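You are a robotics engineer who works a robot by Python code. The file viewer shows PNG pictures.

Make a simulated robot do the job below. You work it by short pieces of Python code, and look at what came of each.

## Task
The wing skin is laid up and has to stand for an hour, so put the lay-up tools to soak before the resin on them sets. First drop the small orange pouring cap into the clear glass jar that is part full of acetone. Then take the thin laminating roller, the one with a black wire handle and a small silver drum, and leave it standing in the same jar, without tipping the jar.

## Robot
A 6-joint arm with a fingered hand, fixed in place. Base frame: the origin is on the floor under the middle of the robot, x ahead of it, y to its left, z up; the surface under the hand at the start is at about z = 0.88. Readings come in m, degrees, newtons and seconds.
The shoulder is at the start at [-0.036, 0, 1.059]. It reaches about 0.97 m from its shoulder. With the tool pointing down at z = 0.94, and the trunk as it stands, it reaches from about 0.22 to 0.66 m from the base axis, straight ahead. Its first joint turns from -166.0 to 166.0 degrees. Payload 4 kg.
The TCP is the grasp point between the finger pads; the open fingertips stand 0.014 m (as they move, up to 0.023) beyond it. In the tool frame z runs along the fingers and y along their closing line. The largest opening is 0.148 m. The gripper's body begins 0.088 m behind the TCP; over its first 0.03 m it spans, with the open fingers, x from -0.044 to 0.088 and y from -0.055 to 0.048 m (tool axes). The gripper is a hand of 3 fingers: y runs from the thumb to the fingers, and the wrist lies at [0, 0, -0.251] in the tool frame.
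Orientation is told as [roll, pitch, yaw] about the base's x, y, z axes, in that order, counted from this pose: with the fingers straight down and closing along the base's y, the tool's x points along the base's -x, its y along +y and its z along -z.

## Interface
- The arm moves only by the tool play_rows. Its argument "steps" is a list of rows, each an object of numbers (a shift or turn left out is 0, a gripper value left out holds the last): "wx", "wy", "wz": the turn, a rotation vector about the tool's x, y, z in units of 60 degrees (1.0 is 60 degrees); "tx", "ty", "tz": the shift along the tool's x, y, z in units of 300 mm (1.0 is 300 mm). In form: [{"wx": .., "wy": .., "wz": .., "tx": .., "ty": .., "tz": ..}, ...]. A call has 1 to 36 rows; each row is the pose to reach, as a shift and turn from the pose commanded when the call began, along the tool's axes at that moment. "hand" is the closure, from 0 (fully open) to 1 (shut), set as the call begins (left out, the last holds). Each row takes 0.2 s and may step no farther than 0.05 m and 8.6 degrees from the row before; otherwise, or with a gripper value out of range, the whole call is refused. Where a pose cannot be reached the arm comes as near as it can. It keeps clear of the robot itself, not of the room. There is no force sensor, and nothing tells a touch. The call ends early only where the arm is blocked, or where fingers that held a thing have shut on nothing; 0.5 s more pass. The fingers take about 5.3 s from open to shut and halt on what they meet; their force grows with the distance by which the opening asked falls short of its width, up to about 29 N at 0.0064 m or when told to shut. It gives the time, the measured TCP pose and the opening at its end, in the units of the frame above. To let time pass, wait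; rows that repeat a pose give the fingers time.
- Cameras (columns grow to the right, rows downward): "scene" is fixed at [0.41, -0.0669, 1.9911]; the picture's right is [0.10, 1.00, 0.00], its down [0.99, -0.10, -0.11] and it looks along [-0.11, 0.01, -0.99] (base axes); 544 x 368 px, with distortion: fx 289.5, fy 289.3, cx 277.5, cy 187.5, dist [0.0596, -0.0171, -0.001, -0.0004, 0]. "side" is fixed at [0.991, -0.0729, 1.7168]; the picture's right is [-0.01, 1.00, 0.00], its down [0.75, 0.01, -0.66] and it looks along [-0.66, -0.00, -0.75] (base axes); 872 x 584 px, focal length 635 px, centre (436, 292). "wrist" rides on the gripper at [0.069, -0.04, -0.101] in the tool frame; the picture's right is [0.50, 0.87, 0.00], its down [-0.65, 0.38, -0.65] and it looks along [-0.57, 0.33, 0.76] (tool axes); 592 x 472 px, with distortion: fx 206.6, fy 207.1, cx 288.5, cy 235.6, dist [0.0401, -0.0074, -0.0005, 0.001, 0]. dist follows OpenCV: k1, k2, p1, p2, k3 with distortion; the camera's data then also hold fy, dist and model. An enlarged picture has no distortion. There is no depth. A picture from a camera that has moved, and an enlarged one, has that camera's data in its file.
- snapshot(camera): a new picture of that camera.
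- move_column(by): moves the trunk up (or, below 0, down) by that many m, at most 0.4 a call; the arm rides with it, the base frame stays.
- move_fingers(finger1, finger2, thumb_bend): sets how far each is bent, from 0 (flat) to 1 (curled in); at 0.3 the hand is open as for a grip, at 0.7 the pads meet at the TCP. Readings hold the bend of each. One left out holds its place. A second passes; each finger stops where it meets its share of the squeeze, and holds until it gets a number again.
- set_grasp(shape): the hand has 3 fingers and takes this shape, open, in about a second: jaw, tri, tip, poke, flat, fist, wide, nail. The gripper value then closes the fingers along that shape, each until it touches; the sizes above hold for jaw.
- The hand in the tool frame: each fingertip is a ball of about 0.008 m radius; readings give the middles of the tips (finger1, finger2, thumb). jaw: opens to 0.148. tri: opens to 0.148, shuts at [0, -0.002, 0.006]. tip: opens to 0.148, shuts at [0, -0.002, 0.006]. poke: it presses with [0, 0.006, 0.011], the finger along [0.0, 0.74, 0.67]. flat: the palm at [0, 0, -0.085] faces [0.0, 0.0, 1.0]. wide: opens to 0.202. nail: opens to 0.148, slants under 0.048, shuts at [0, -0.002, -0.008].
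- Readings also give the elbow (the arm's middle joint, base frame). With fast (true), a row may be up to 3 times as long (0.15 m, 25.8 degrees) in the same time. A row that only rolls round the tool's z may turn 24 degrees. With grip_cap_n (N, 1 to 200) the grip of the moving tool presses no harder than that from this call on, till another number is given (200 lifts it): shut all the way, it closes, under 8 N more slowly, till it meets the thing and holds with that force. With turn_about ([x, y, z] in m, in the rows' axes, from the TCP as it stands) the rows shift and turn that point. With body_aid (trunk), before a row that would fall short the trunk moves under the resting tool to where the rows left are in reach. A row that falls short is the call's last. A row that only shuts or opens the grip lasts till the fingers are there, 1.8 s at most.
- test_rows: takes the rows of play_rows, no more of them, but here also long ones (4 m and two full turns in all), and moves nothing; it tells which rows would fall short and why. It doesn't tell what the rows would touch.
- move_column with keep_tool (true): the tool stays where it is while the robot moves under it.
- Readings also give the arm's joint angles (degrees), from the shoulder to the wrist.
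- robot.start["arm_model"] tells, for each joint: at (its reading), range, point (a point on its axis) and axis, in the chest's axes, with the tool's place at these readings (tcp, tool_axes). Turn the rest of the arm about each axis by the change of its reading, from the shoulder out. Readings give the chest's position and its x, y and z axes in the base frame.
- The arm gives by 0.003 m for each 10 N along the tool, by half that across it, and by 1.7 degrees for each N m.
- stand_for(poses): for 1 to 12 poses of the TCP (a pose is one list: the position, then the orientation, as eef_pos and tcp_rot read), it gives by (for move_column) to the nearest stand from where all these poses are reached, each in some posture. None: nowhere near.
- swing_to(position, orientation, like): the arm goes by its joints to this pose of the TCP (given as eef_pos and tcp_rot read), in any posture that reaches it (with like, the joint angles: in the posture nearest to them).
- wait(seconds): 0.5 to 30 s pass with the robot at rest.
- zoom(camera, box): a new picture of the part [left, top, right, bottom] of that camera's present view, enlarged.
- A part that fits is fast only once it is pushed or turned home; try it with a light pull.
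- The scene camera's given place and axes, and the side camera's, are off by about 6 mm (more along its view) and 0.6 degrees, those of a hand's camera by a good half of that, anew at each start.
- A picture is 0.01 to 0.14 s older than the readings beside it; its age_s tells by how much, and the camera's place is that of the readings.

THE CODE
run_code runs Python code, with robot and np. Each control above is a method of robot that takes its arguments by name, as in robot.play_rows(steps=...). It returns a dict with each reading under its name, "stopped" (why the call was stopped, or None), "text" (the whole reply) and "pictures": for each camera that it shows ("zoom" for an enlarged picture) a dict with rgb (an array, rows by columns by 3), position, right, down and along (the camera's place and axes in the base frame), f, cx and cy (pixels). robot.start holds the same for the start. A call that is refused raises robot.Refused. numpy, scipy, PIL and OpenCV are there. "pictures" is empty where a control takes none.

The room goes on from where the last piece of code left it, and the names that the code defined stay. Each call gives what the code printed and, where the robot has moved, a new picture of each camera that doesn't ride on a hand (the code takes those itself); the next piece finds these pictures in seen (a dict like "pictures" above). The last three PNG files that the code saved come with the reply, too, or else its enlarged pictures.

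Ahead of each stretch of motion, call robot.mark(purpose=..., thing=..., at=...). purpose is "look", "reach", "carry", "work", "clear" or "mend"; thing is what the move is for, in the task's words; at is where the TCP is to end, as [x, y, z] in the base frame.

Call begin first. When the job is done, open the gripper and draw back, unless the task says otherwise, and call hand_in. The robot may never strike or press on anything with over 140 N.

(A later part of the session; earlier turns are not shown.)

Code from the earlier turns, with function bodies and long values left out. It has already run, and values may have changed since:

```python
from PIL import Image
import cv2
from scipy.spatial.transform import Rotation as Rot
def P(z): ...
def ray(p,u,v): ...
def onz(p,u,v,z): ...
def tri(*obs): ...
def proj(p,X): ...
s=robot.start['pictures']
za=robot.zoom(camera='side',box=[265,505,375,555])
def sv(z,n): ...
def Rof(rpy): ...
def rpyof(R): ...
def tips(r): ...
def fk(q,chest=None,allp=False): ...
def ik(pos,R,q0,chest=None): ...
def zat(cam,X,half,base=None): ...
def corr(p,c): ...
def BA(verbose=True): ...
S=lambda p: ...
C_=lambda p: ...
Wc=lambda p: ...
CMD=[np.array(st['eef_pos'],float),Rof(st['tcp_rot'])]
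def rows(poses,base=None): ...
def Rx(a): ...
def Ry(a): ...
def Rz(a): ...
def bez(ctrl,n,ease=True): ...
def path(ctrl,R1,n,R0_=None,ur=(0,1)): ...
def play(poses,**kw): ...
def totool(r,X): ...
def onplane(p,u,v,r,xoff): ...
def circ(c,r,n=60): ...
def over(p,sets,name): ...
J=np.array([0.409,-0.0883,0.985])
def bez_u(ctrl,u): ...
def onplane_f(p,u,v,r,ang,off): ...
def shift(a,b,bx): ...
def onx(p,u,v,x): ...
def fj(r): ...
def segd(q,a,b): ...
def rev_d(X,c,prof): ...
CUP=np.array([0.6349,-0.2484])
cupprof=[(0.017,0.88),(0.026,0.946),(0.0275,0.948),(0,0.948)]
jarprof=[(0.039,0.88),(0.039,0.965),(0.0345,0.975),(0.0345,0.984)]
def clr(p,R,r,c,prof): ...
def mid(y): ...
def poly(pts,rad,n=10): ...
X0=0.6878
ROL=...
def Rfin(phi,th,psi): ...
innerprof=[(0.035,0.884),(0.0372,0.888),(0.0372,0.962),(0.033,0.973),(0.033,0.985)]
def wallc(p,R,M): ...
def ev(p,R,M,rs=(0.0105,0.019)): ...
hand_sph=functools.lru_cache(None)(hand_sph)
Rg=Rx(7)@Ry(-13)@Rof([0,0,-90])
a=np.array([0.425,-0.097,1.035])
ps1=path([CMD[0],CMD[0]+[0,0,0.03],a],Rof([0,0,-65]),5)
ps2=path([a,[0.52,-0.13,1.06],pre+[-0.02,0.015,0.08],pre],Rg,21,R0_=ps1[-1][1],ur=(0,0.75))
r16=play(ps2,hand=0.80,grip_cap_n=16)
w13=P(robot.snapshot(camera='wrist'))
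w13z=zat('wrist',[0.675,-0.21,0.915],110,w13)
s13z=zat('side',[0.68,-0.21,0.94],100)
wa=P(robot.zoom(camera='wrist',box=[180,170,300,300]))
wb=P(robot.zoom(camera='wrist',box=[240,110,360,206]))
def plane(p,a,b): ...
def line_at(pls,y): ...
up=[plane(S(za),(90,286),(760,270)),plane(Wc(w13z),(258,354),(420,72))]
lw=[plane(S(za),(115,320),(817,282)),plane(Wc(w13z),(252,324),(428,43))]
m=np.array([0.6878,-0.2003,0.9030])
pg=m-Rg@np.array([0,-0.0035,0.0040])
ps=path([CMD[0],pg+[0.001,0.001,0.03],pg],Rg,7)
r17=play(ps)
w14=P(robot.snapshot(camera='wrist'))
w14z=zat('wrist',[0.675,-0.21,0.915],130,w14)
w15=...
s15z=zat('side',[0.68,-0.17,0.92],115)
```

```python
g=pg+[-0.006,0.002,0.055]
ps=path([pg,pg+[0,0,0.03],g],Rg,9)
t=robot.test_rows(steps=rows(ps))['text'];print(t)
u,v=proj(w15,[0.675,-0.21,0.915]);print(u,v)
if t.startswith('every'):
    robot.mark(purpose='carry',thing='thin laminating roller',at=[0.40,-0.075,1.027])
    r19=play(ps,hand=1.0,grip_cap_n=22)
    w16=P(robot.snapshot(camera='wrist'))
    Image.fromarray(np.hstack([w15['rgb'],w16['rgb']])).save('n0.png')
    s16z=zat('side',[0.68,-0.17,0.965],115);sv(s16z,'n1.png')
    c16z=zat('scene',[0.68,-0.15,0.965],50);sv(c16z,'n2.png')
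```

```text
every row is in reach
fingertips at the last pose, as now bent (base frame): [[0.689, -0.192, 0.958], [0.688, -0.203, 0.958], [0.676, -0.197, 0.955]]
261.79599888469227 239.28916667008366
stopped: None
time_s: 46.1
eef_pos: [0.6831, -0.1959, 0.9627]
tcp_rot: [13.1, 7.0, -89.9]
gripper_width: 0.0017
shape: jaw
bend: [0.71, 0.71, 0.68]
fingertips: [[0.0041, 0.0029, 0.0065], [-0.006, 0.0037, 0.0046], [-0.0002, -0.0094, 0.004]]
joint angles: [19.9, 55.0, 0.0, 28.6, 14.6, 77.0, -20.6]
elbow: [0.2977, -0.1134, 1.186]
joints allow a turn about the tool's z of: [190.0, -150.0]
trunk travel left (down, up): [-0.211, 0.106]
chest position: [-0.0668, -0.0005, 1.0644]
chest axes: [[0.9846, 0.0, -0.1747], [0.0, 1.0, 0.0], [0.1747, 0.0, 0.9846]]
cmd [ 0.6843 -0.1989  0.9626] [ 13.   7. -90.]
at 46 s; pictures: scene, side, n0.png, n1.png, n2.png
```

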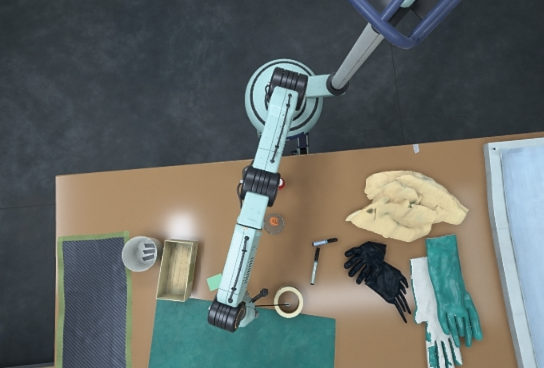

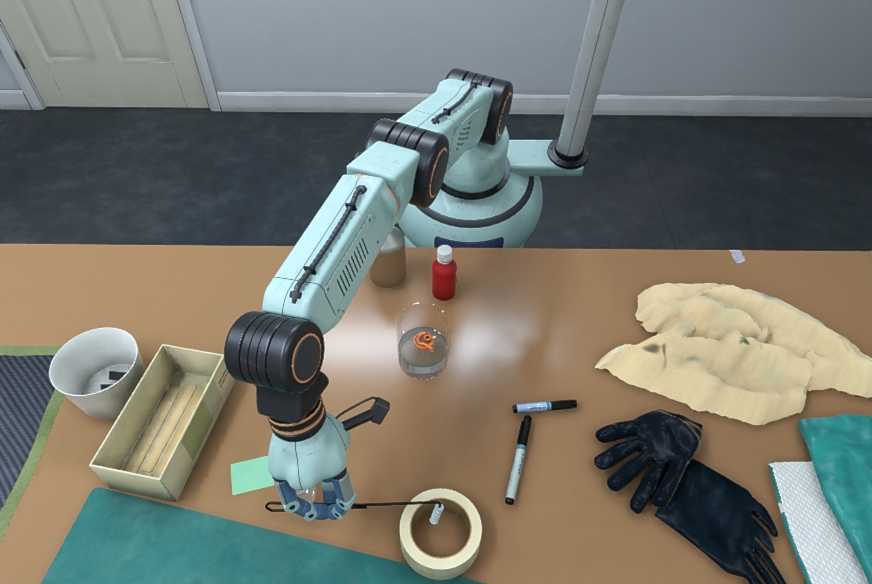

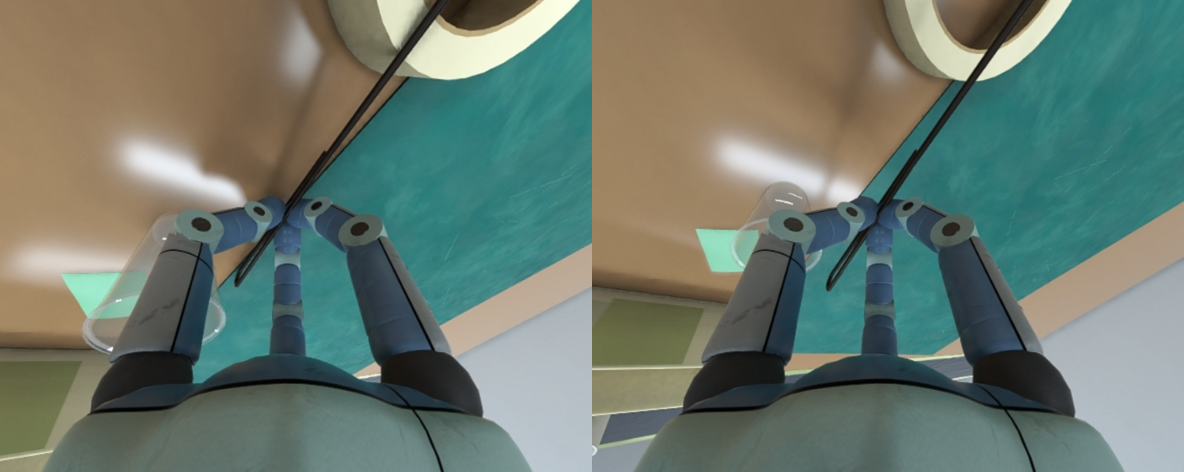

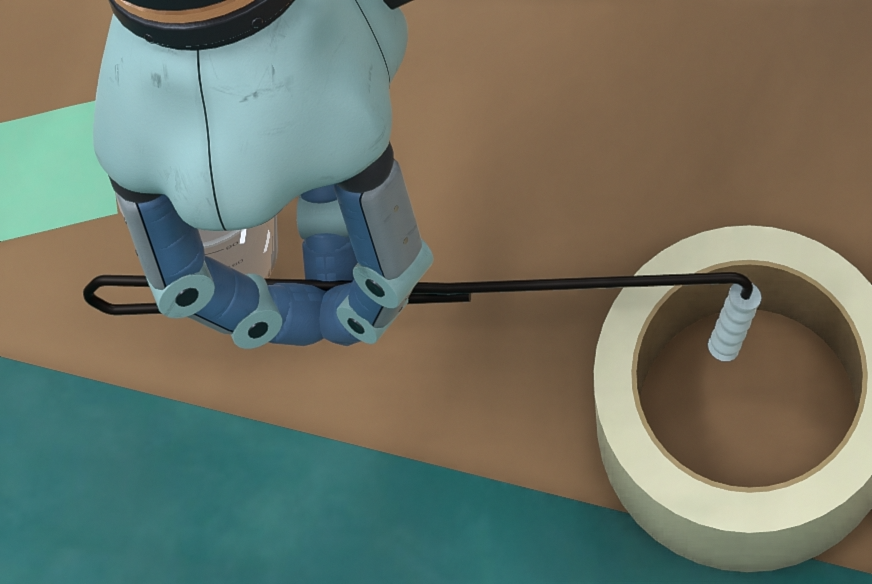

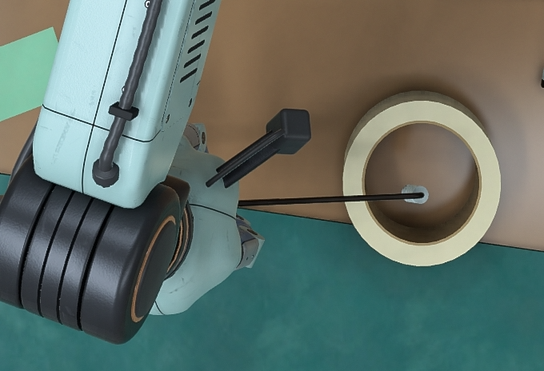

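```python
dt=tri((S(s16z),745,298),(C_(c16z),419,196));db=tri((S(s16z),724,346),(C_(c16z),410,194))
print(dt,db)
print('drum top',totool(r19,dt[0]),'bot',totool(r19,db[0]))
we=tri((S(s16z),471,297),(Wc(w16),915-592,151));le=tri((S(s16z),88,294),(Wc(w16),830-592,288));print(we,le)
print('weld',totool(r19,we[0]),'end',totool(r19,le[0]))
# rigid fit of the roller model into the tool frame
def fit(A,B):
    A=np.array(A);B=np.array(B);r,_=Rot.align_vectors(B-B.mean(0),A-A.mean(0));R=r.as_matrix();t=B.mean(0)-R@A.mean(0);return R,t,np.linalg.norm(A@R.T+t-B,axis=1)
ROL=np.vstack([poly([(X0,-0.153,0.9066),(X0,-0.272,0.8858),(X0,-0.278,0.894),(X0,-0.274,0.902),(X0,-0.16,0.911),(X0,-0.115,0.9205),(X0,-0.0695,0.930),(X0,-0.0652,0.925)],0.0018),
               poly([(X0,-0.0658,0.920),(X0,-0.0707,0.891)],0.0058)])
KEY=[(X0,-0.0658,0.920),(X0,-0.0707,0.891),(X0,-0.153,0.9066),(X0,-0.278,0.894)]
Rr,tr,e=fit(KEY,[totool(r19,x[0]) for x in (dt,db,we,le)]);print(e)
M=np.c_[ROL[:,:3]@Rr.T+tr,ROL[:,3]]
print(M[[0,19,39,59,69,70,79]])
for phi in (-90,-75,-60,-45):
    Rf=Rfin(phi,8,6)
    hi_=np.array([J[0],J[1]+0.015,1.15]);lo_=np.array([J[0],J[1]+0.015,1.026])
    ps=path([CMD[0],CMD[0]+[-0.015,0.005,0.10],[0.55,-0.12,1.19],hi_+[0,0,0.04],hi_],Rf,26,ur=(0.1,0.92))
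    q=r19['joint angles'];print(phi,np.degrees(Rot.from_matrix(Rf@CMD[1].T).magnitude()))
    for i,(p,R) in enumerate(ps+[(lo_,Rf)]):
        q,e=ik(p,R,q)
        if i%4==2: print('  ',q.round(0),round(e,2))
    print(np.array(fk(q,allp=True)[2][3:]))
    print(robot.test_rows(steps=rows(ps+[(lo_,Rf)]))['text'].split('\n')[0])
sj=zat('scene',J-[0,0,0.06],20);over(C_(sj),[circ(J,0.033)],'n2.png')
```

```text
(array([ 0.6843, -0.0636,  0.967 ]), [array([-0.    , -0.0004, -0.    ]), array([0.    , 0.0004, 0.    ])]) (array([ 0.6896, -0.0696,  0.9407]), [array([0.    , 0.0001, 0.    ]), array([-0.    , -0.0001, -0.    ])])
drum top [ 0.1318 -0.0013  0.0119] bot [ 0.1226 -0.0019  0.0378]
(array([ 0.6814, -0.1504,  0.9589]), [array([ 0.    ,  0.0011, -0.0001]), array([-0.    , -0.0011,  0.0001])]) (array([ 0.6803, -0.2752,  0.9524]), [array([ 0.0013,  0.0012, -0.0008]), array([-0.0013, -0.0012,  0.0008])])
weld [ 0.0447 -0.0037  0.0087] end [-0.08   -0.003  -0.0002]
[0.0014 0.0009 0.0012 0.001 ]
[[ 0.0445 -0.0026  0.009   0.0018]
 [-0.0808 -0.0035 -0.0004  0.0018]
 [ 0.0384 -0.0026  0.0034  0.0018]
 [ 0.1308 -0.0019  0.0005  0.0018]
 [ 0.1341 -0.0019  0.0061  0.0018]
 [ 0.1327 -0.0019  0.011   0.0058]
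 [ 0.1228 -0.002   0.0387  0.0058]]
-90 89.22922037250483
   [ 20.  55.   0.  27.  14.  79. -20.] 0.0
   [ 17.  43.   0.  41.   5.  74. -16.] 0.0
   [  6.  28.   0.  61. -23.  70.   2.] 0.0
   [ -7.  19.   0.  78. -52.  79.  24.] 0.0
   [-17.  16.   0.  93. -69.  95.  39.] 0.0
   [-22.  15.   0. 104. -72. 104.  49.] 0.0
   [-22.  29.   0. 109. -69.  97.  67.] 0.0
[[0.2115 0.0784 1.3303]
 [0.2952 0.1164 1.2581]
 [0.409  0.1749 1.0609]
 [0.409  0.1056 1.0512]]
every row is in reach
-75 87.87048308872271
   [ 20.  55.   0.  27.  14.  79. -20.] 0.0
   [ 17.  42.   0.  43.   6.  72. -17.] 0.0
   [  7.  24.   0.  67. -23.  62.  -1.] 0.0
   [ -7.  13.   0.  88. -56.  68.  24.] 0.0
   [-18.   8.   0. 105. -76.  84.  41.] 0.0
   [-25.   8.   0. 116. -81.  94.  51.] 0.0
   [-24.  23.   0. 122. -81.  90.  71.] 0.0
[[0.1838 0.0733 1.3547]
 [0.2569 0.1117 1.2719]
 [0.3448 0.1665 1.0609]
 [0.3627 0.0995 1.0512]]
every row is in reach
-60 88.53636817352154
   [ 20.  55.   0.  27.  14.  79. -20.] 0.0
   [ 17.  41.   0.  46.   6.  70. -19.] 0.0
   [  8.  21.   0.  73. -21.  55.  -5.] 0.0
   [ -5.   7.   0.  97. -59.  56.  23.] 0.0
   [-18.   0.   0. 116. -85.  72.  43.] 0.0
   [-25.  -1.   0. 128. -91.  84.  52.] 0.0
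   [-24.  18.   0. 134. -95.  84.  77.] 0.0
[[0.1584 0.0612 1.3746]
 [0.2215 0.0963 1.2827]
 [0.2849 0.1417 1.0609]
 [0.3195 0.0817 1.0512]]
every row is in reach
-45 91.18063280628607
   [ 20.  55.   0.  27.  14.  79. -20.] 0.0
   [ 17.  40.   0.  48.   8.  68. -21.] 0.0
   [  9.  19.   0.  78. -18.  48. -10.] 0.0
   [ -3.   2.   0. 104. -63.  43.  22.] 0.0
   [-14.  -7.   0. 126. -96.  58.  46.] 0.0
   [ -22.   -9.    0.  139. -105.   71.   55.] 0.0
   [ -21.   13.    0.  145. -113.   80.   83.] 0.0
[[0.137  0.0435 1.3898]
 [0.1917 0.0709 1.2901]
 [0.2335 0.1022 1.0609]
 [0.2825 0.0532 1.0512]]
every row is in reach
at 46 s; pictures: scene, side, n2.png
```

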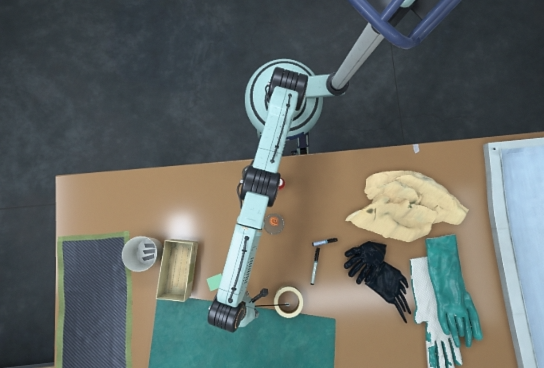

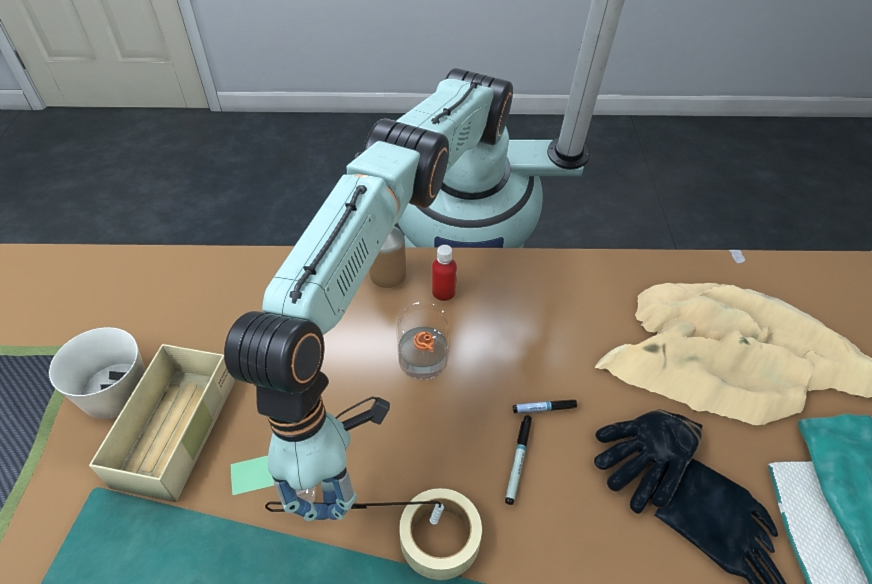

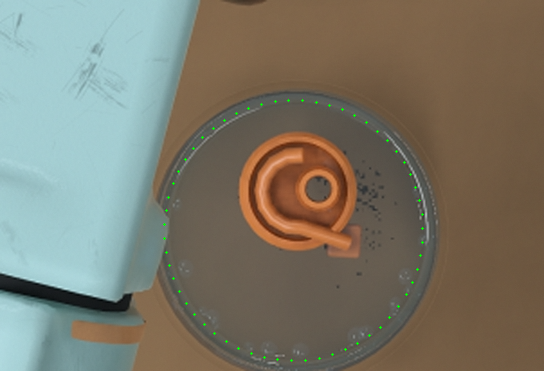

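```python
def parts(p,R,M):
    X=M[:,:3]@R.T+p
    rr=np.linalg.norm(X[:,:2]-J[:2],axis=1)
    c=np.interp(X[:,2],[q[1] for q in innerprof],[q[0] for q in innerprof])-rr-M[:,3]
    return c[(X[:,2]<0.988)&(X[:,2]>0.96)].min(),c[X[:,2]<0.92].min(),(X[70:80].mean(0)-J)[:2]
for th in (4,8,12):
  for psi in (10,14,18,22,25):
    R=Rfin(-90,th,psi);z=0.886-((M[:,:3]@R.T)[:,2]-M[:,3]).min()
    best=None
    for dx in np.arange(-0.05,0.04,0.002):
        for dy in np.arange(-0.03,0.05,0.002):
            p=np.array([J[0]+dx,J[1]+dy,z]);a_,b_,dc=parts(p,R,M)
            if min(a_,b_)<0.003 or dc[0]<0.014: continue
            e=ev(p,R,M,(0.016,))
            if best is None or e[2]>best[0]: best=(e[2],ev(p,R,M,(0.0095,))[2],a_,b_,*dc,dx,dy,z)
    if best: print(th,psi,np.array(best))
```

```text
4 10 [ 0.0071  0.0098  0.0109  0.0032  0.0143  0.004  -0.006   0.02    1.0232]
4 14 [ 0.0056  0.0079  0.0127  0.0035  0.017   0.0019 -0.012   0.018   1.0214]
4 18 [ 0.0044  0.0066  0.011   0.0032  0.0176  0.0018 -0.02    0.018   1.019 ]
4 22 [ 0.004   0.0066  0.0035  0.0035  0.014   0.0036 -0.032   0.02    1.016 ]
4 25 [ 0.0022  0.0048  0.0032  0.0041  0.0162  0.0014 -0.036   0.018   1.0133]
8 10 [ 0.0056  0.0079  0.0174  0.0031  0.0163  0.003  -0.004   0.01    1.023 ]
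8 14 [ 0.0043  0.0063  0.0168  0.0039  0.015   0.0027 -0.014   0.01    1.0213]
8 18 [ 0.0031  0.0052  0.0139  0.0038  0.0156  0.0024 -0.022   0.01    1.0189]
8 22 [ 0.0027  0.0049  0.0069  0.0031  0.014   0.004  -0.032   0.012   1.0158]
8 25 [ 0.001   0.0032  0.0034  0.005   0.0142  0.0017 -0.038   0.01    1.0132]
12 10 [ 0.0043  0.0057  0.0233  0.0033  0.0203 -0.      0.     -0.002   1.0222]
12 14 [ 0.0034  0.0041  0.0211  0.0032  0.015   0.0036 -0.014   0.002   1.0204]
12 18 [ 0.0024  0.0025  0.0163  0.0032  0.0156  0.0031 -0.022   0.002   1.0181]
12 22 [ 0.0013  0.001   0.0104  0.0034  0.016   0.0025 -0.03    0.002   1.0151]
12 25 [ 0.0008  0.0012  0.0039  0.0031  0.0142  0.004  -0.038   0.004   1.0125]
at 46 s; pictures: none, as the robot has not moved
```

```python
def pose_for(R,dc,low,M):
    X=M[:,:3]@R.T
    c=(X[59,:2]+X[79,:2])/2
    return np.r_[J[:2]+dc-c,low-(X[:,2]-M[:,3]).min()]
Rh=Rfin(-90,5,12)
ph=pose_for(Rh,np.array([0.005,0.001]),1.003,M);print(ph)
ps=path([CMD[0],CMD[0]+[-0.012,0.004,0.11],[0.55,-0.13,1.18],ph+[0.01,0,0.045],ph],Rh,27,ur=(0.1,0.95))
ok=True
for p,R in ps:
    X=M[:,:3]@R.T+p
    c=[(rev_d(X,CUP,cupprof)-M[:,3]).min(),clr(p,R,0.009,CUP,cupprof)[0],(rev_d(X,J,jarprof)-M[:,3]).min(),X[:,2].min()]
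    print(p,np.array(c)); ok&=min(c[:3])>0.012
t=robot.test_rows(steps=rows(ps))['text'];print(t,ok)
if ok and t.startswith('every'):
    robot.mark(purpose='carry',thing='thin laminating roller',at=[float(x) for x in ph])
    r20=play(ps)
    w17=P(robot.snapshot(camera='wrist'))
    Xw=M[:,:3]@Rof(r20['tcp_rot']).T+r20['eef_pos']
    over(Wc(w17),[Xw],'n0.png')
    s17z=zat('side',J+[0,0.02,0.06],135);over(S(s17z),[Xw,circ(J,0.036)],'n1.png')
    c17z=zat('scene',J+[0,0,0.02],30);over(C_(c17z),[Xw[[59,70,79]],circ(J,0.033)],'n2.png')
```

```text
[ 0.3895 -0.0786  1.1394]
[ 0.6841 -0.1988  0.9643] [0.0188 0.0258 0.2319 0.9414]
[ 0.6835 -0.1986  0.9692] [0.0189 0.0291 0.2314 0.9463]
[ 0.6821 -0.198   0.9768] [0.0212 0.0347 0.2305 0.954 ]
[ 0.6796 -0.1969  0.987 ] [0.0261 0.0405 0.2292 0.9641]
[ 0.6758 -0.1951  0.9993] [0.0349 0.0489 0.2273 0.9764]
[ 0.6703 -0.1925  1.0131] [0.0496 0.0598 0.2248 0.9841]
[ 0.6628 -0.189   1.028 ] [0.069  0.0728 0.2207 0.9897]
[ 0.6534 -0.1845  1.0435] [0.0876 0.0876 0.2146 0.9953]
[ 0.642  -0.1792  1.0592] [0.1057 0.1037 0.2063 1.0006]
[ 0.6287 -0.173   1.0746] [0.1239 0.1207 0.1962 1.0057]
[ 0.6138 -0.1661  1.0895] [0.1418 0.1384 0.1846 1.0103]
[ 0.5973 -0.1587  1.1034] [0.1588 0.1565 0.1715 1.0147]
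[ 0.5797 -0.1509  1.1163] [0.164  0.1735 0.1564 1.0187]
[ 0.5611 -0.1429  1.1278] [0.1667 0.1907 0.1404 1.0224]
[ 0.5419 -0.1347  1.1379] [0.1705 0.2079 0.1238 1.0258]
[ 0.5223 -0.1266  1.1464] [0.1758 0.2248 0.1072 1.0289]
[ 0.5028 -0.1187  1.1532] [0.1824 0.2412 0.0912 1.0317]
[ 0.4836 -0.1111  1.1583] [0.1901 0.2568 0.0766 1.0341]
[ 0.4651 -0.1039  1.1616] [0.1987 0.2713 0.0641 1.0358]
[ 0.4476 -0.0974  1.1631] [0.2077 0.2844 0.0544 1.0359]
[ 0.4316 -0.0917  1.1627] [0.2165 0.2932 0.0465 1.0333]
[ 0.4174 -0.0868  1.1605] [0.2245 0.299  0.0406 1.0297]
[ 0.4057 -0.0829  1.1566] [0.2308 0.3028 0.0375 1.0251]
[ 0.3971 -0.0803  1.1512] [0.2362 0.3055 0.0351 1.0196]
[ 0.392  -0.079   1.1455] [0.2391 0.3063 0.0318 1.0138]
[ 0.39   -0.0787  1.1411] [0.2396 0.3054 0.0289 1.0094]
[ 0.3895 -0.0786  1.1394] [0.2395 0.3049 0.0278 1.0078]
every row is in reach
fingertips at the last pose, as now bent (base frame): [[0.393, -0.083, 1.136], [0.391, -0.083, 1.146], [0.381, -0.082, 1.137]] True
stopped: None
time_s: 51.8
eef_pos: [0.3899, -0.0777, 1.1384]
tcp_rot: [68.0, -77.1, -158.6]
gripper_width: 0.0017
shape: jaw
bend: [0.71, 0.71, 0.68]
fingertips: [[0.0041, 0.0029, 0.0065], [-0.006, 0.0037, 0.0046], [-0.0002, -0.0094, 0.004]]
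joint angles: [-23.2, 15.7, 0.0, 111.0, -72.3, 104.8, 62.1]
elbow: [0.1475, 0.0542, 1.3841]
joints allow a turn about the tool's z of: [110.0, -230.0]
trunk travel left (down, up): [-0.211, 0.106]
chest position: [-0.0667, -0.0005, 1.0645]
chest axes: [[0.9846, 0.0, -0.1749], [0.0, 1.0, 0.0], [0.1749, 0.0, 0.9846]]
cmd [ 0.3895 -0.0786  1.1394] [  67.1788  -77.0141 -157.7046]
at 52 s; pictures: scene, side, n0.png, n1.png, n2.png
```

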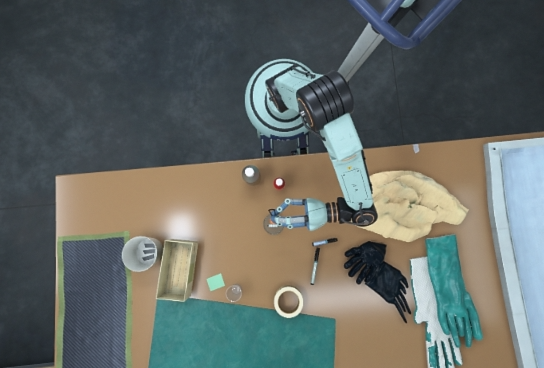

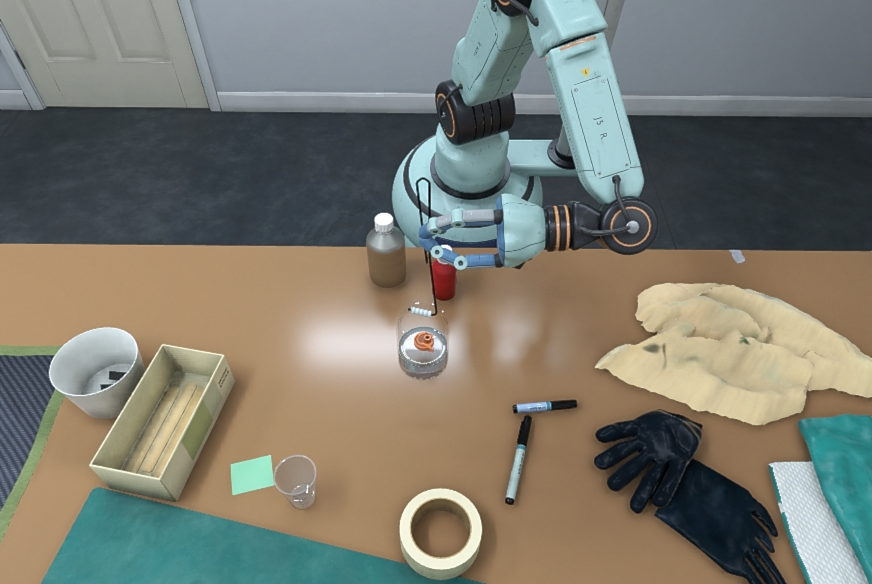

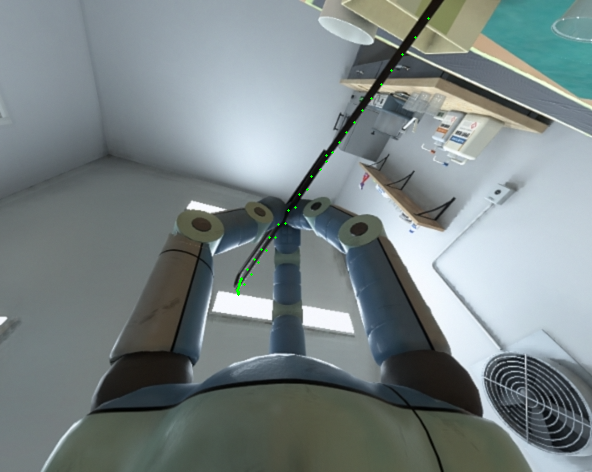

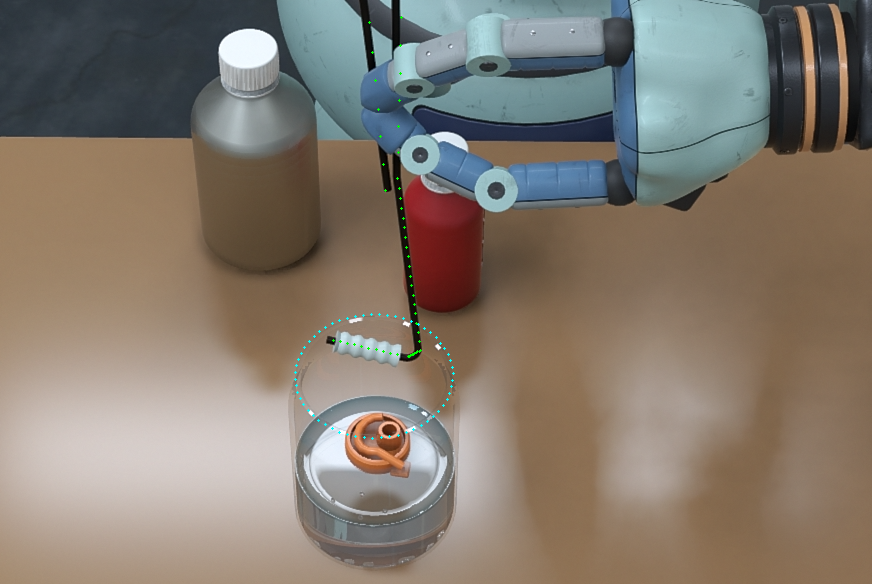

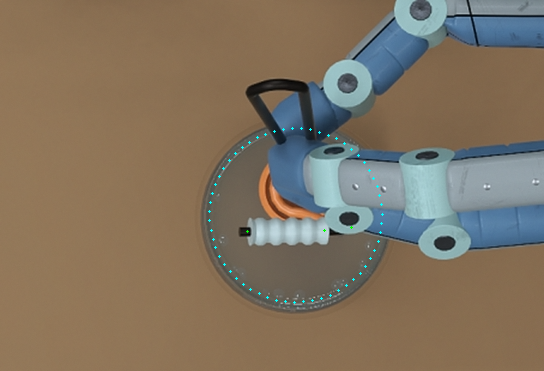

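```python
n=16;u=np.arange(1,n+1)/n;u=u*u*(3-2*u)
def ss(x): x=np.clip(x,0,1);return x*x*(3-2*x)
ps=[];ok=True
for x in u:
    low=1.003+(0.8868-1.003)*x
    k=ss((0.975-low)/0.05)
    R=Rfin(-90,5-1*x,12+8*x)
    p=pose_for(R,np.array([0.005+0.0105*k,0.001+0.003*ss(x*3)]),low,M)
    ps.append((p,R));e=ev(p,R,M,(0.0095,));print(p,np.array(e));ok&=min(e[1:3])>0.003
t=robot.test_rows(steps=rows(ps))['text'];print(t,ok)
if ok and t.startswith('every'):
    robot.mark(purpose='carry',thing='thin laminating roller',at=[float(x) for x in ps[-1][0]])
    r21=play(ps)
    print(np.array(ev(np.array(r21['eef_pos']),Rof(r21['tcp_rot']),M,(0.0095,))))
    w18=P(robot.snapshot(camera='wrist'))
    Xw=M[:,:3]@Rof(r21['tcp_rot']).T+r21['eef_pos']
    over(Wc(w18),[circ(J,0.036)],'n0.png')
    s18z=zat('side',J+[0,0.01,-0.02],110);over(S(s18z),[Xw[[59,70,79]],circ(J,0.036)],'n1.png')
    c18z=zat('scene',J+[0,0,0.0],30);over(C_(c18z),[Xw[[59,70,79]],circ(J,0.033)],'n2.png')
```

```text
[ 0.3893 -0.0786  1.1381] [1.0017 1.     0.1045 0.1643]
[ 0.3888 -0.0784  1.1343] [0.998  1.     0.1021 0.1603]
[ 0.3879 -0.0779  1.1284] [0.9923 1.     0.0987 0.1541]
[ 0.3868 -0.0769  1.1207] [0.9848 0.0141 0.0948 0.1461]
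[ 0.3855 -0.0757  1.1116] [0.976  0.0077 0.0866 0.1366]
[ 0.3849 -0.0749  1.1014] [0.9662 0.0069 0.077  0.126 ]
[ 0.386  -0.0746  1.0905] [0.9557 0.008  0.0668 0.1146]
[ 0.3878 -0.0744  1.0792] [0.9449 0.0087 0.0563 0.1029]
[ 0.3889 -0.0742  1.0679] [0.9341 0.0072 0.046  0.0912]
[ 0.3883 -0.0739  1.057 ] [0.9236 0.0067 0.0361 0.0798]
[ 0.3869 -0.0737  1.0467] [0.9138 0.0067 0.027  0.0691]
[ 0.3856 -0.0735  1.0375] [0.905  0.0066 0.0194 0.0596]
[ 0.3845 -0.0734  1.0297] [0.8975 0.0066 0.0136 0.0515]
[ 0.3837 -0.0732  1.0236] [0.8918 0.0066 0.0097 0.0453]
[ 0.3831 -0.0732  1.0198] [0.8881 0.0066 0.0065 0.0413]
[ 0.383  -0.0731  1.0184] [0.8868 0.0066 0.0054 0.0399]
every row is in reach
fingertips at the last pose, as now bent (base frame): [[0.387, -0.078, 1.015], [0.384, -0.077, 1.025], [0.374, -0.077, 1.015]] True
stopped: None
time_s: 55.4
eef_pos: [0.3828, -0.0714, 1.018]
tcp_rot: [79.1, -69.6, -169.7]
gripper_width: 0.0017
shape: jaw
bend: [0.71, 0.71, 0.68]
fingertips: [[0.0041, 0.0029, 0.0065], [-0.006, 0.0037, 0.0046], [-0.0002, -0.0094, 0.004]]
joint angles: [-23.2, 29.6, 0.0, 114.2, -69.4, 99.9, 86.6]
elbow: [0.215, 0.0849, 1.3254]
joints allow a turn about the tool's z of: [80.0, -250.0]
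trunk travel left (down, up): [-0.211, 0.106]
chest position: [-0.0668, -0.0005, 1.0644]
chest axes: [[0.9846, 0.0, -0.1747], [0.0, 1.0, 0.0], [0.1747, 0.0, 0.9846]]
cmd [ 0.383  -0.0731  1.0184] [  78.445   -69.62   -169.1506]
[0.8865 0.0055 0.0057 0.039 ]
at 55 s; pictures: scene, side, n0.png, n1.png, n2.png
```

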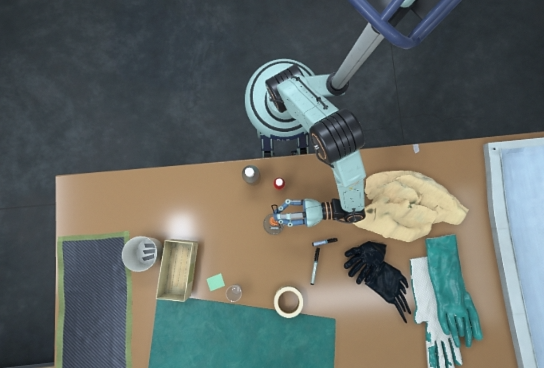

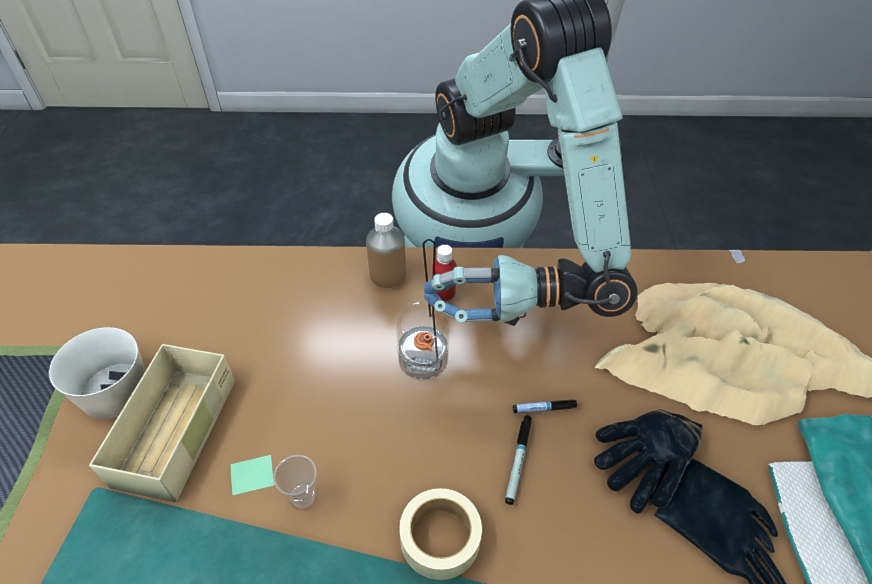

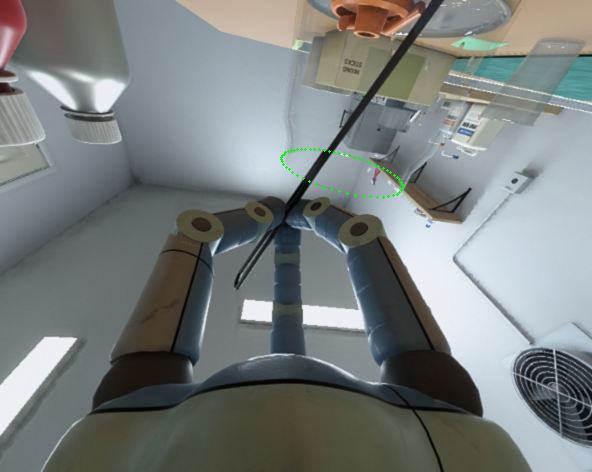

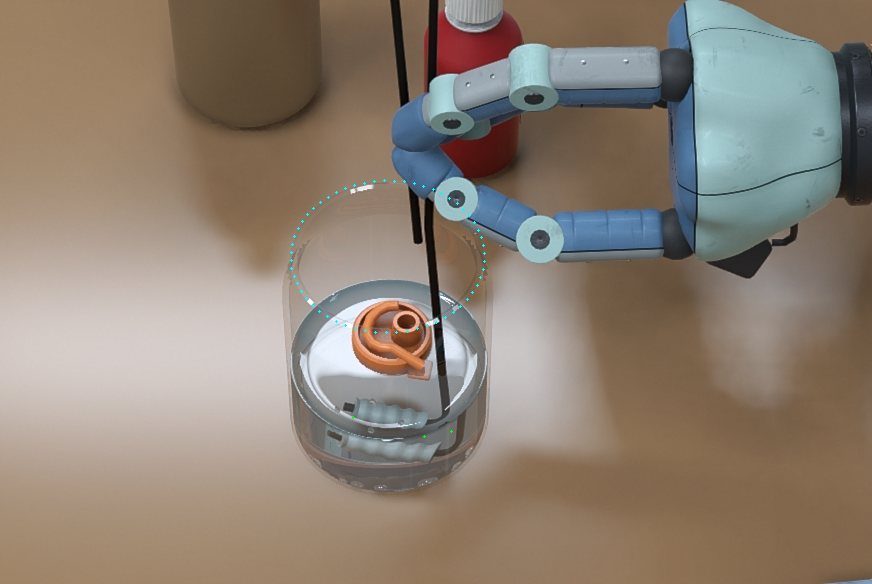

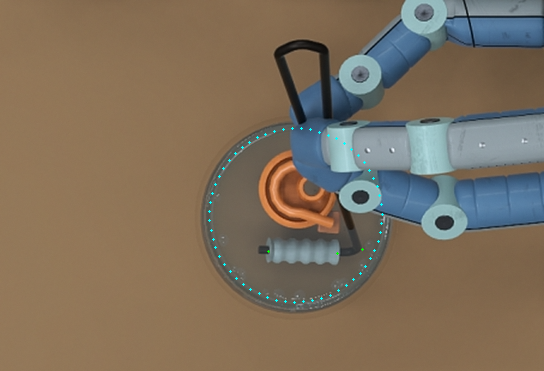

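```python
print([round(float(ev(np.array(r21['eef_pos']),Rof(r21['tcp_rot']),M,(r,))[2]),4) for r in (0.012,0.016,0.02,0.025,0.03)])
robot.mark(purpose='clear',thing='thin laminating roller',at=[float(x) for x in CMD[0]])
r22=play([(CMD[0],CMD[1])],hand=0.885)
print(tips(r22))
w19=P(robot.snapshot(camera='wrist'))
w19z=P(robot.zoom(camera='wrist',box=[150,90,430,313]));sv(w19z,'n0.png')
s19z=zat('side',J+[0,0.01,0.01],135);over(S(s19z),[circ(J,0.036)],'n1.png')
c19z=zat('scene',J+[-0.02,0,0.0],36);over(C_(c19z),[circ(J,0.033)],'n2.png')
```

```text
[0.005, 0.0034, 0.0016, -0.0004, -0.0029]
stopped: None
time_s: 56.5
eef_pos: [0.3829, -0.0714, 1.0181]
tcp_rot: [79.0, -69.6, -169.6]
gripper_width: 0.0178
shape: jaw
bend: [0.65, 0.65, 0.65]
fingertips: [[0.0139, 0.0098, 0.0062], [-0.0139, 0.0079, 0.0062], [0.0004, -0.017, 0.0056]]
joint angles: [-23.2, 29.6, 0.0, 114.2, -69.4, 99.9, 86.5]
elbow: [0.215, 0.0849, 1.3254]
joints allow a turn about the tool's z of: [80.0, -250.0]
trunk travel left (down, up): [-0.211, 0.106]
chest position: [-0.0668, -0.0005, 1.0644]
chest axes: [[0.9846, 0.0, -0.1747], [0.0, 1.0, 0.0], [0.1747, 0.0, 0.9846]]
cmd [ 0.383  -0.0731  1.0184] [  78.445   -69.62   -169.1506]
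[[ 0.3969 -0.0769  1.008 ]
 [ 0.3856 -0.0786  1.0334]
 [ 0.3671 -0.0766  1.0115]]
at 57 s; pictures: scene, side, n0.png, n1.png, n2.png
```

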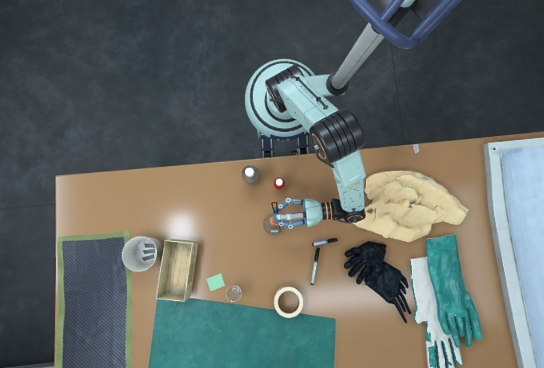

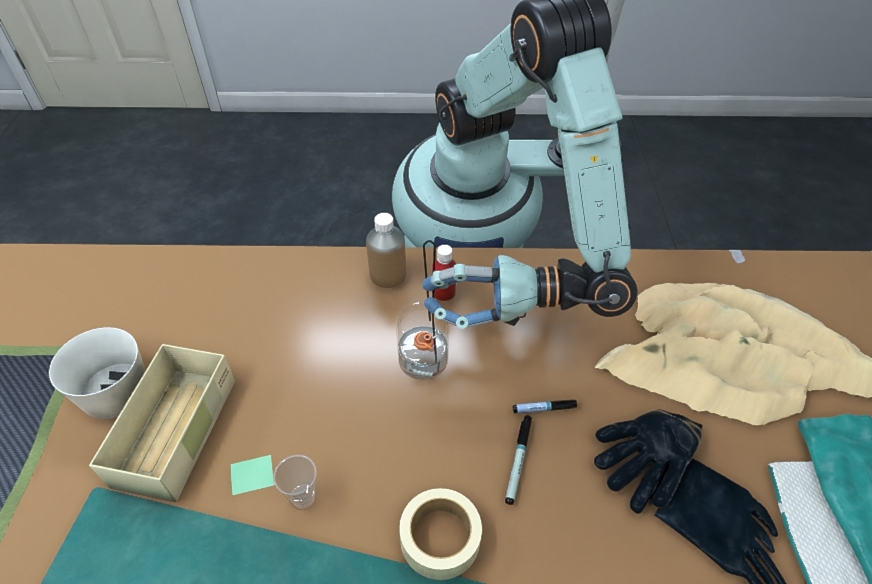

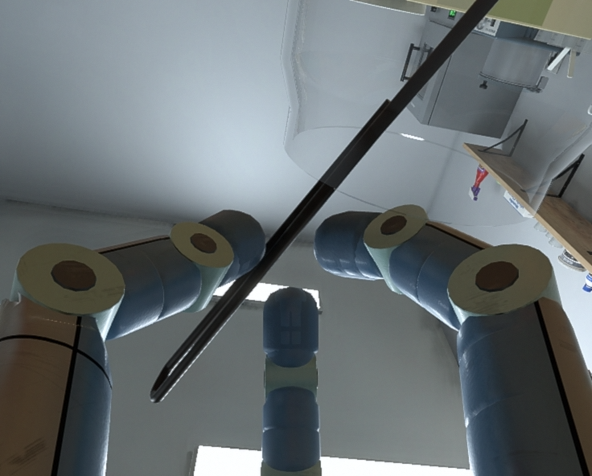

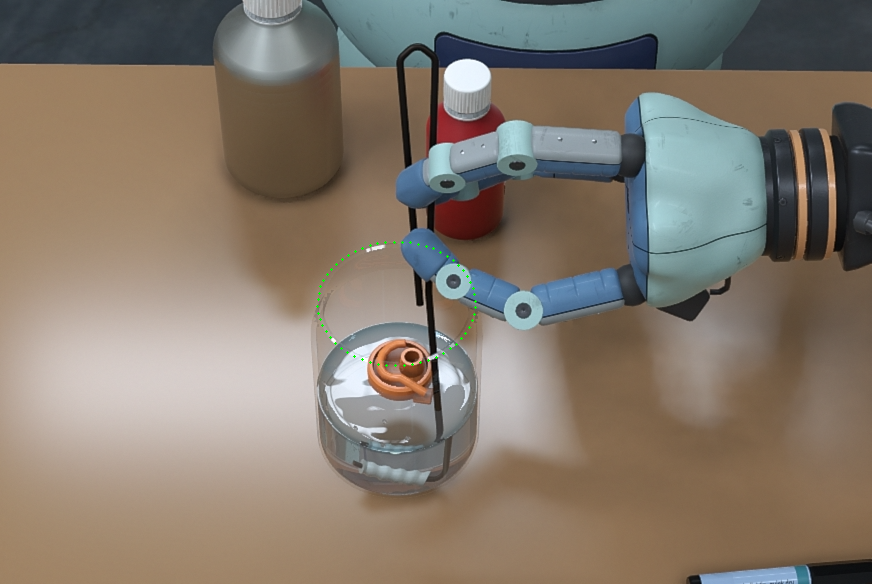

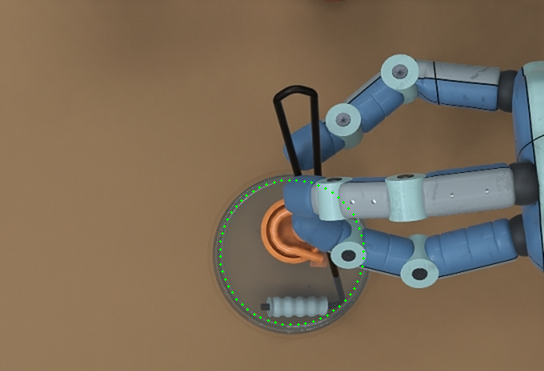

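```python
le=tri((S(s19z),417,47),(C_(c19z),294,89));we=tri((S(s19z),420,305),(Wc(w19z),389,102));print(le,we)
dt=onz(C_(c19z),327,305,0.890);db=onz(C_(c19z),269,306,0.898)
Rr,tr,e=fit(KEY,[dt,db,we[0],le[0]]);print(e)
RW=np.c_[ROL[:,:3]@Rr.T+tr,ROL[:,3]];print(parts(np.zeros(3),np.eye(3),RW))
p0=CMD[0].copy();g=p0+[-0.012,0.13,0.10]
n=20
ps=path([p0,p0+[-0.022,0.0,0.035],p0+[-0.022,0.03,0.045],g],Rfin(-90,15,18),n,ur=(0.3,1))
ok=True
for i,(p,R) in enumerate(ps):
    cs=[]
    for lag in (0,0.3):
        r=round(min(0.082,0.017+0.014*(0.2*(i+1)+lag)),4)
        H=hand_sph(r);X=H[:,:3]@R.T+p
        d=(np.linalg.norm(X[:,None]-RW[None,:,:3],axis=2)-H[:,3,None]-RW[None,:,3]).min()
        cs.append([d,clr(p,R,r,J,jarprof)[0]-0.0015,clr(p,R,r,np.array([0.264,-0.055]),[(0.022,0.88),(0.022,0.986),(0,0.986)])[0]])
    cs=np.min(cs,0);print(p,cs);ok&=cs[1]>0.0
print(robot.test_rows(steps=rows(ps))['text'],ok)
```

```text
(array([ 0.3415, -0.0795,  1.0812]), [array([-0.    ,  0.0002, -0.    ]), array([ 0.    , -0.0002,  0.    ])]) (array([ 0.3972, -0.0776,  0.9679]), [array([-0., -0.,  0.]), array([ 0.,  0., -0.])])
[0.0004 0.0007 0.0016 0.0007]
(np.float64(0.006202926642652637), np.float64(-0.0004044341984949973), array([ 0.0271, -0.0002]))
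[ 0.3823 -0.0731  1.0195] [0.0022 0.0008 0.0391]
[ 0.3804 -0.073   1.0225] [0.0047 0.0027 0.0377]
[ 0.3775 -0.0724  1.0274] [0.0085 0.0066 0.0367]
[ 0.3739 -0.0706  1.0338] [0.0097 0.0118 0.0375]
[ 0.3703 -0.0667  1.0413] [0.0112 0.0183 0.0409]
[ 0.3674 -0.0604  1.049 ] [0.0146 0.0262 0.0475]
[ 0.3656 -0.0518  1.0564] [0.02   0.0352 0.0562]
[ 0.3647 -0.0418  1.0634] [0.0267 0.0425 0.0629]
[ 0.3645 -0.0309  1.0702] [0.0351 0.0502 0.0701]
[ 0.3648 -0.0196  1.0767] [0.0448 0.0593 0.0765]
[ 0.3654 -0.0082  1.0831] [0.0551 0.0694 0.0838]
[0.3661 0.003  1.0892] [0.0661 0.0801 0.0918]
[0.367  0.0138 1.095 ] [0.0773 0.0908 0.1002]
[0.3678 0.0238 1.1004] [0.088  0.1013 0.1085]
[0.3686 0.033  1.1054] [0.0981 0.111  0.1164]
[0.3694 0.041  1.1097] [0.107  0.1196 0.1234]
[0.37   0.0476 1.1133] [0.1147 0.1268 0.1293]
[0.3705 0.0526 1.116 ] [0.1207 0.1322 0.1336]
[0.3709 0.0558 1.1178] [0.1248 0.1355 0.136 ]
[0.371  0.0569 1.1184] [0.1268 0.1364 0.1362]
every row is in reach
fingertips at the last pose, as now bent (base frame): [[0.384, 0.055, 1.107], [0.374, 0.048, 1.132], [0.355, 0.054, 1.112]] True
at 57 s; pictures: scene, side
```

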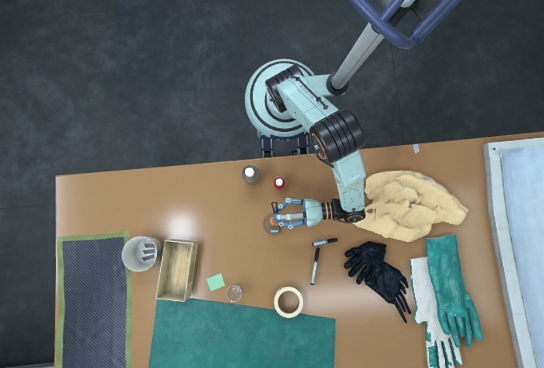

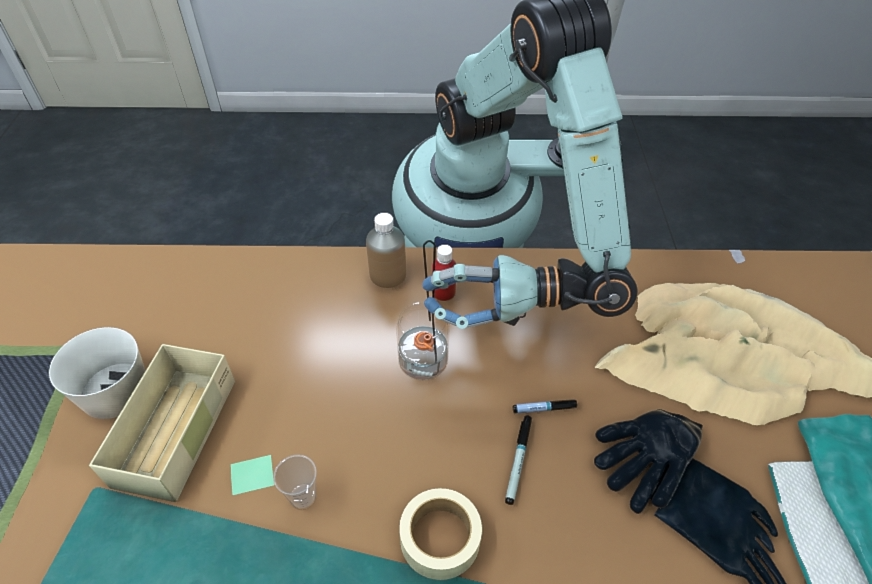

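```python
ps=[(p+[0,0,0.002],R) for p,R in ps]
robot.mark(purpose='clear',thing='thin laminating roller',at=[float(x) for x in ps[-1][0]])
r23=play(ps,hand=0.0)
s20z=zat('side',J+[0,0.01,0.01],135);over(S(s20z),[circ(J,0.036)],'n1.png')
c20z=zat('scene',J+[-0.02,0,0.0],36);over(C_(c20z),[circ(J,0.033)],'n2.png')
w20=P(robot.snapshot(camera='wrist'));sv(w20,'n0.png')
```

```text
stopped: None
time_s: 60.8
eef_pos: [0.3707, 0.0579, 1.1209]
tcp_rot: [50.1, -66.8, -142.2]
gripper_width: 0.1475
shape: jaw
bend: [0.3, 0.3, 0.29]
fingertips: [[0.0708, 0.042, 0.0057], [-0.0713, 0.0406, 0.0065], [0.0004, -0.0823, 0.0062]]
joint angles: [-38.4, 20.5, 0.0, 100.1, -57.5, 111.1, 70.0]
elbow: [0.1514, 0.1047, 1.369]
joints allow a turn about the tool's z of: [100.0, -240.0]
trunk travel left (down, up): [-0.211, 0.106]
chest position: [-0.0668, -0.0005, 1.0645]
chest axes: [[0.9846, 0.0, -0.1748], [0.0, 1.0, 0.0], [0.1748, 0.0, 0.9846]]
cmd [0.371  0.0569 1.1204] [  49.0714  -66.7295 -141.4605]
at 61 s; pictures: scene, side, n1.png, n2.png, n0.png
```

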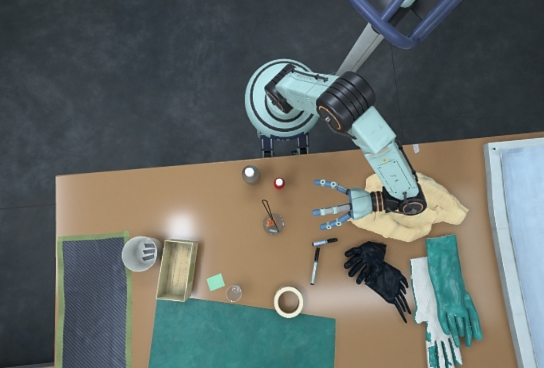

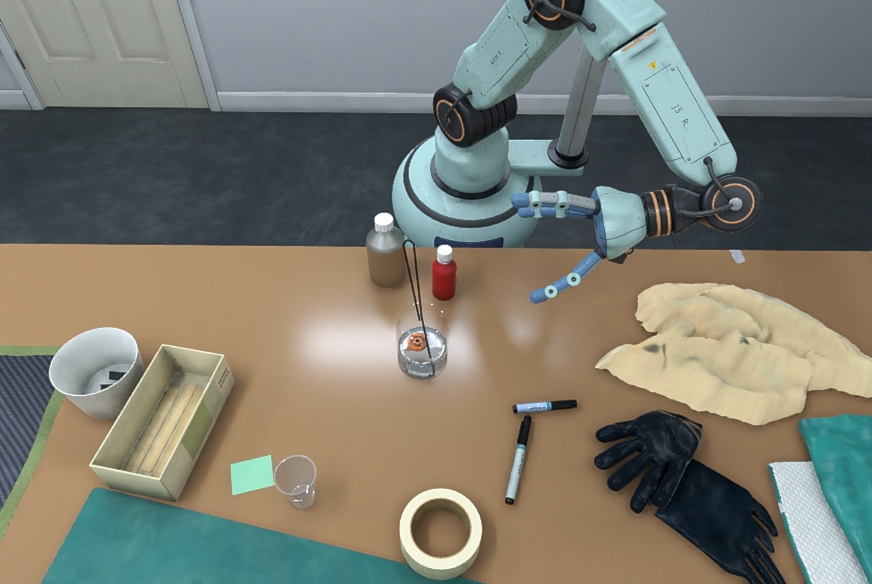

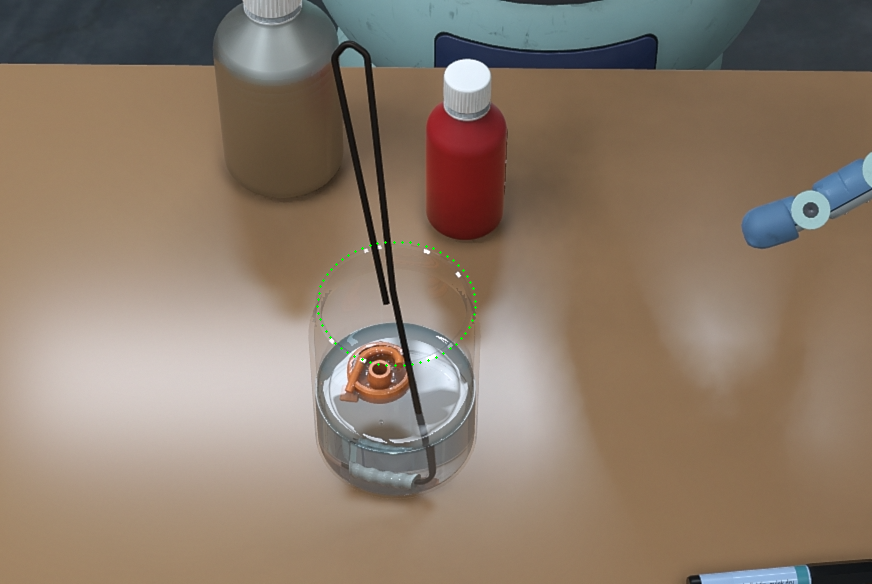

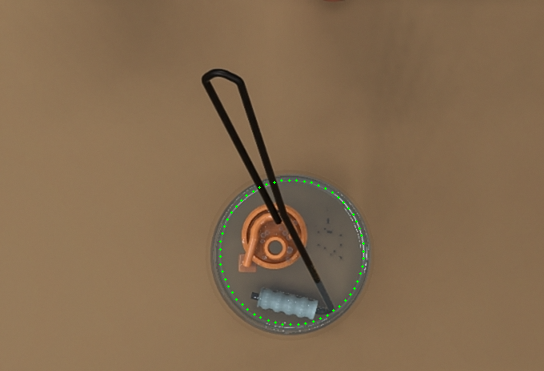

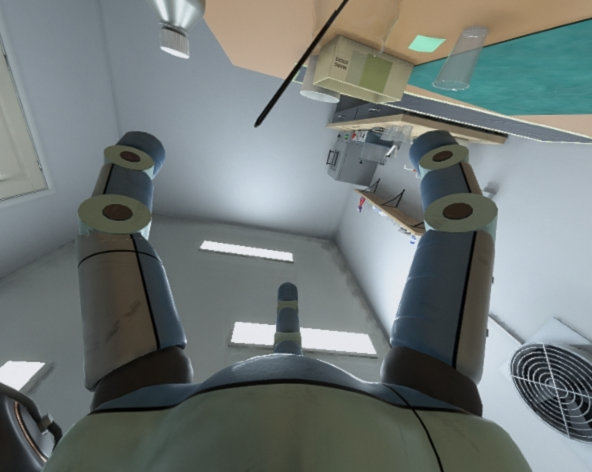

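```python
c21z=zat('scene',J+[-0.02,0,0.0],36)
print(shift(c20z,c21z,(190,55,260,130)),shift(c20z,c21z,(248,282,335,325)))
f=P(robot.snapshot(camera='side'))
d=np.abs(cv2.GaussianBlur(f['rgb'],(3,3),0).astype(int)-cv2.GaussianBlur(s['side']['rgb'],(3,3),0)).max(2)
Image.fromarray(np.clip(d*4,0,255).astype(np.uint8)).save('n0.png')
sv(zat('side',J+[0,0.0,-0.02],130),'n1.png')
```

```text
(0, 0, 1.0) (0, 0, 0.999)
at 61 s; pictures: n0.png, n1.png
```

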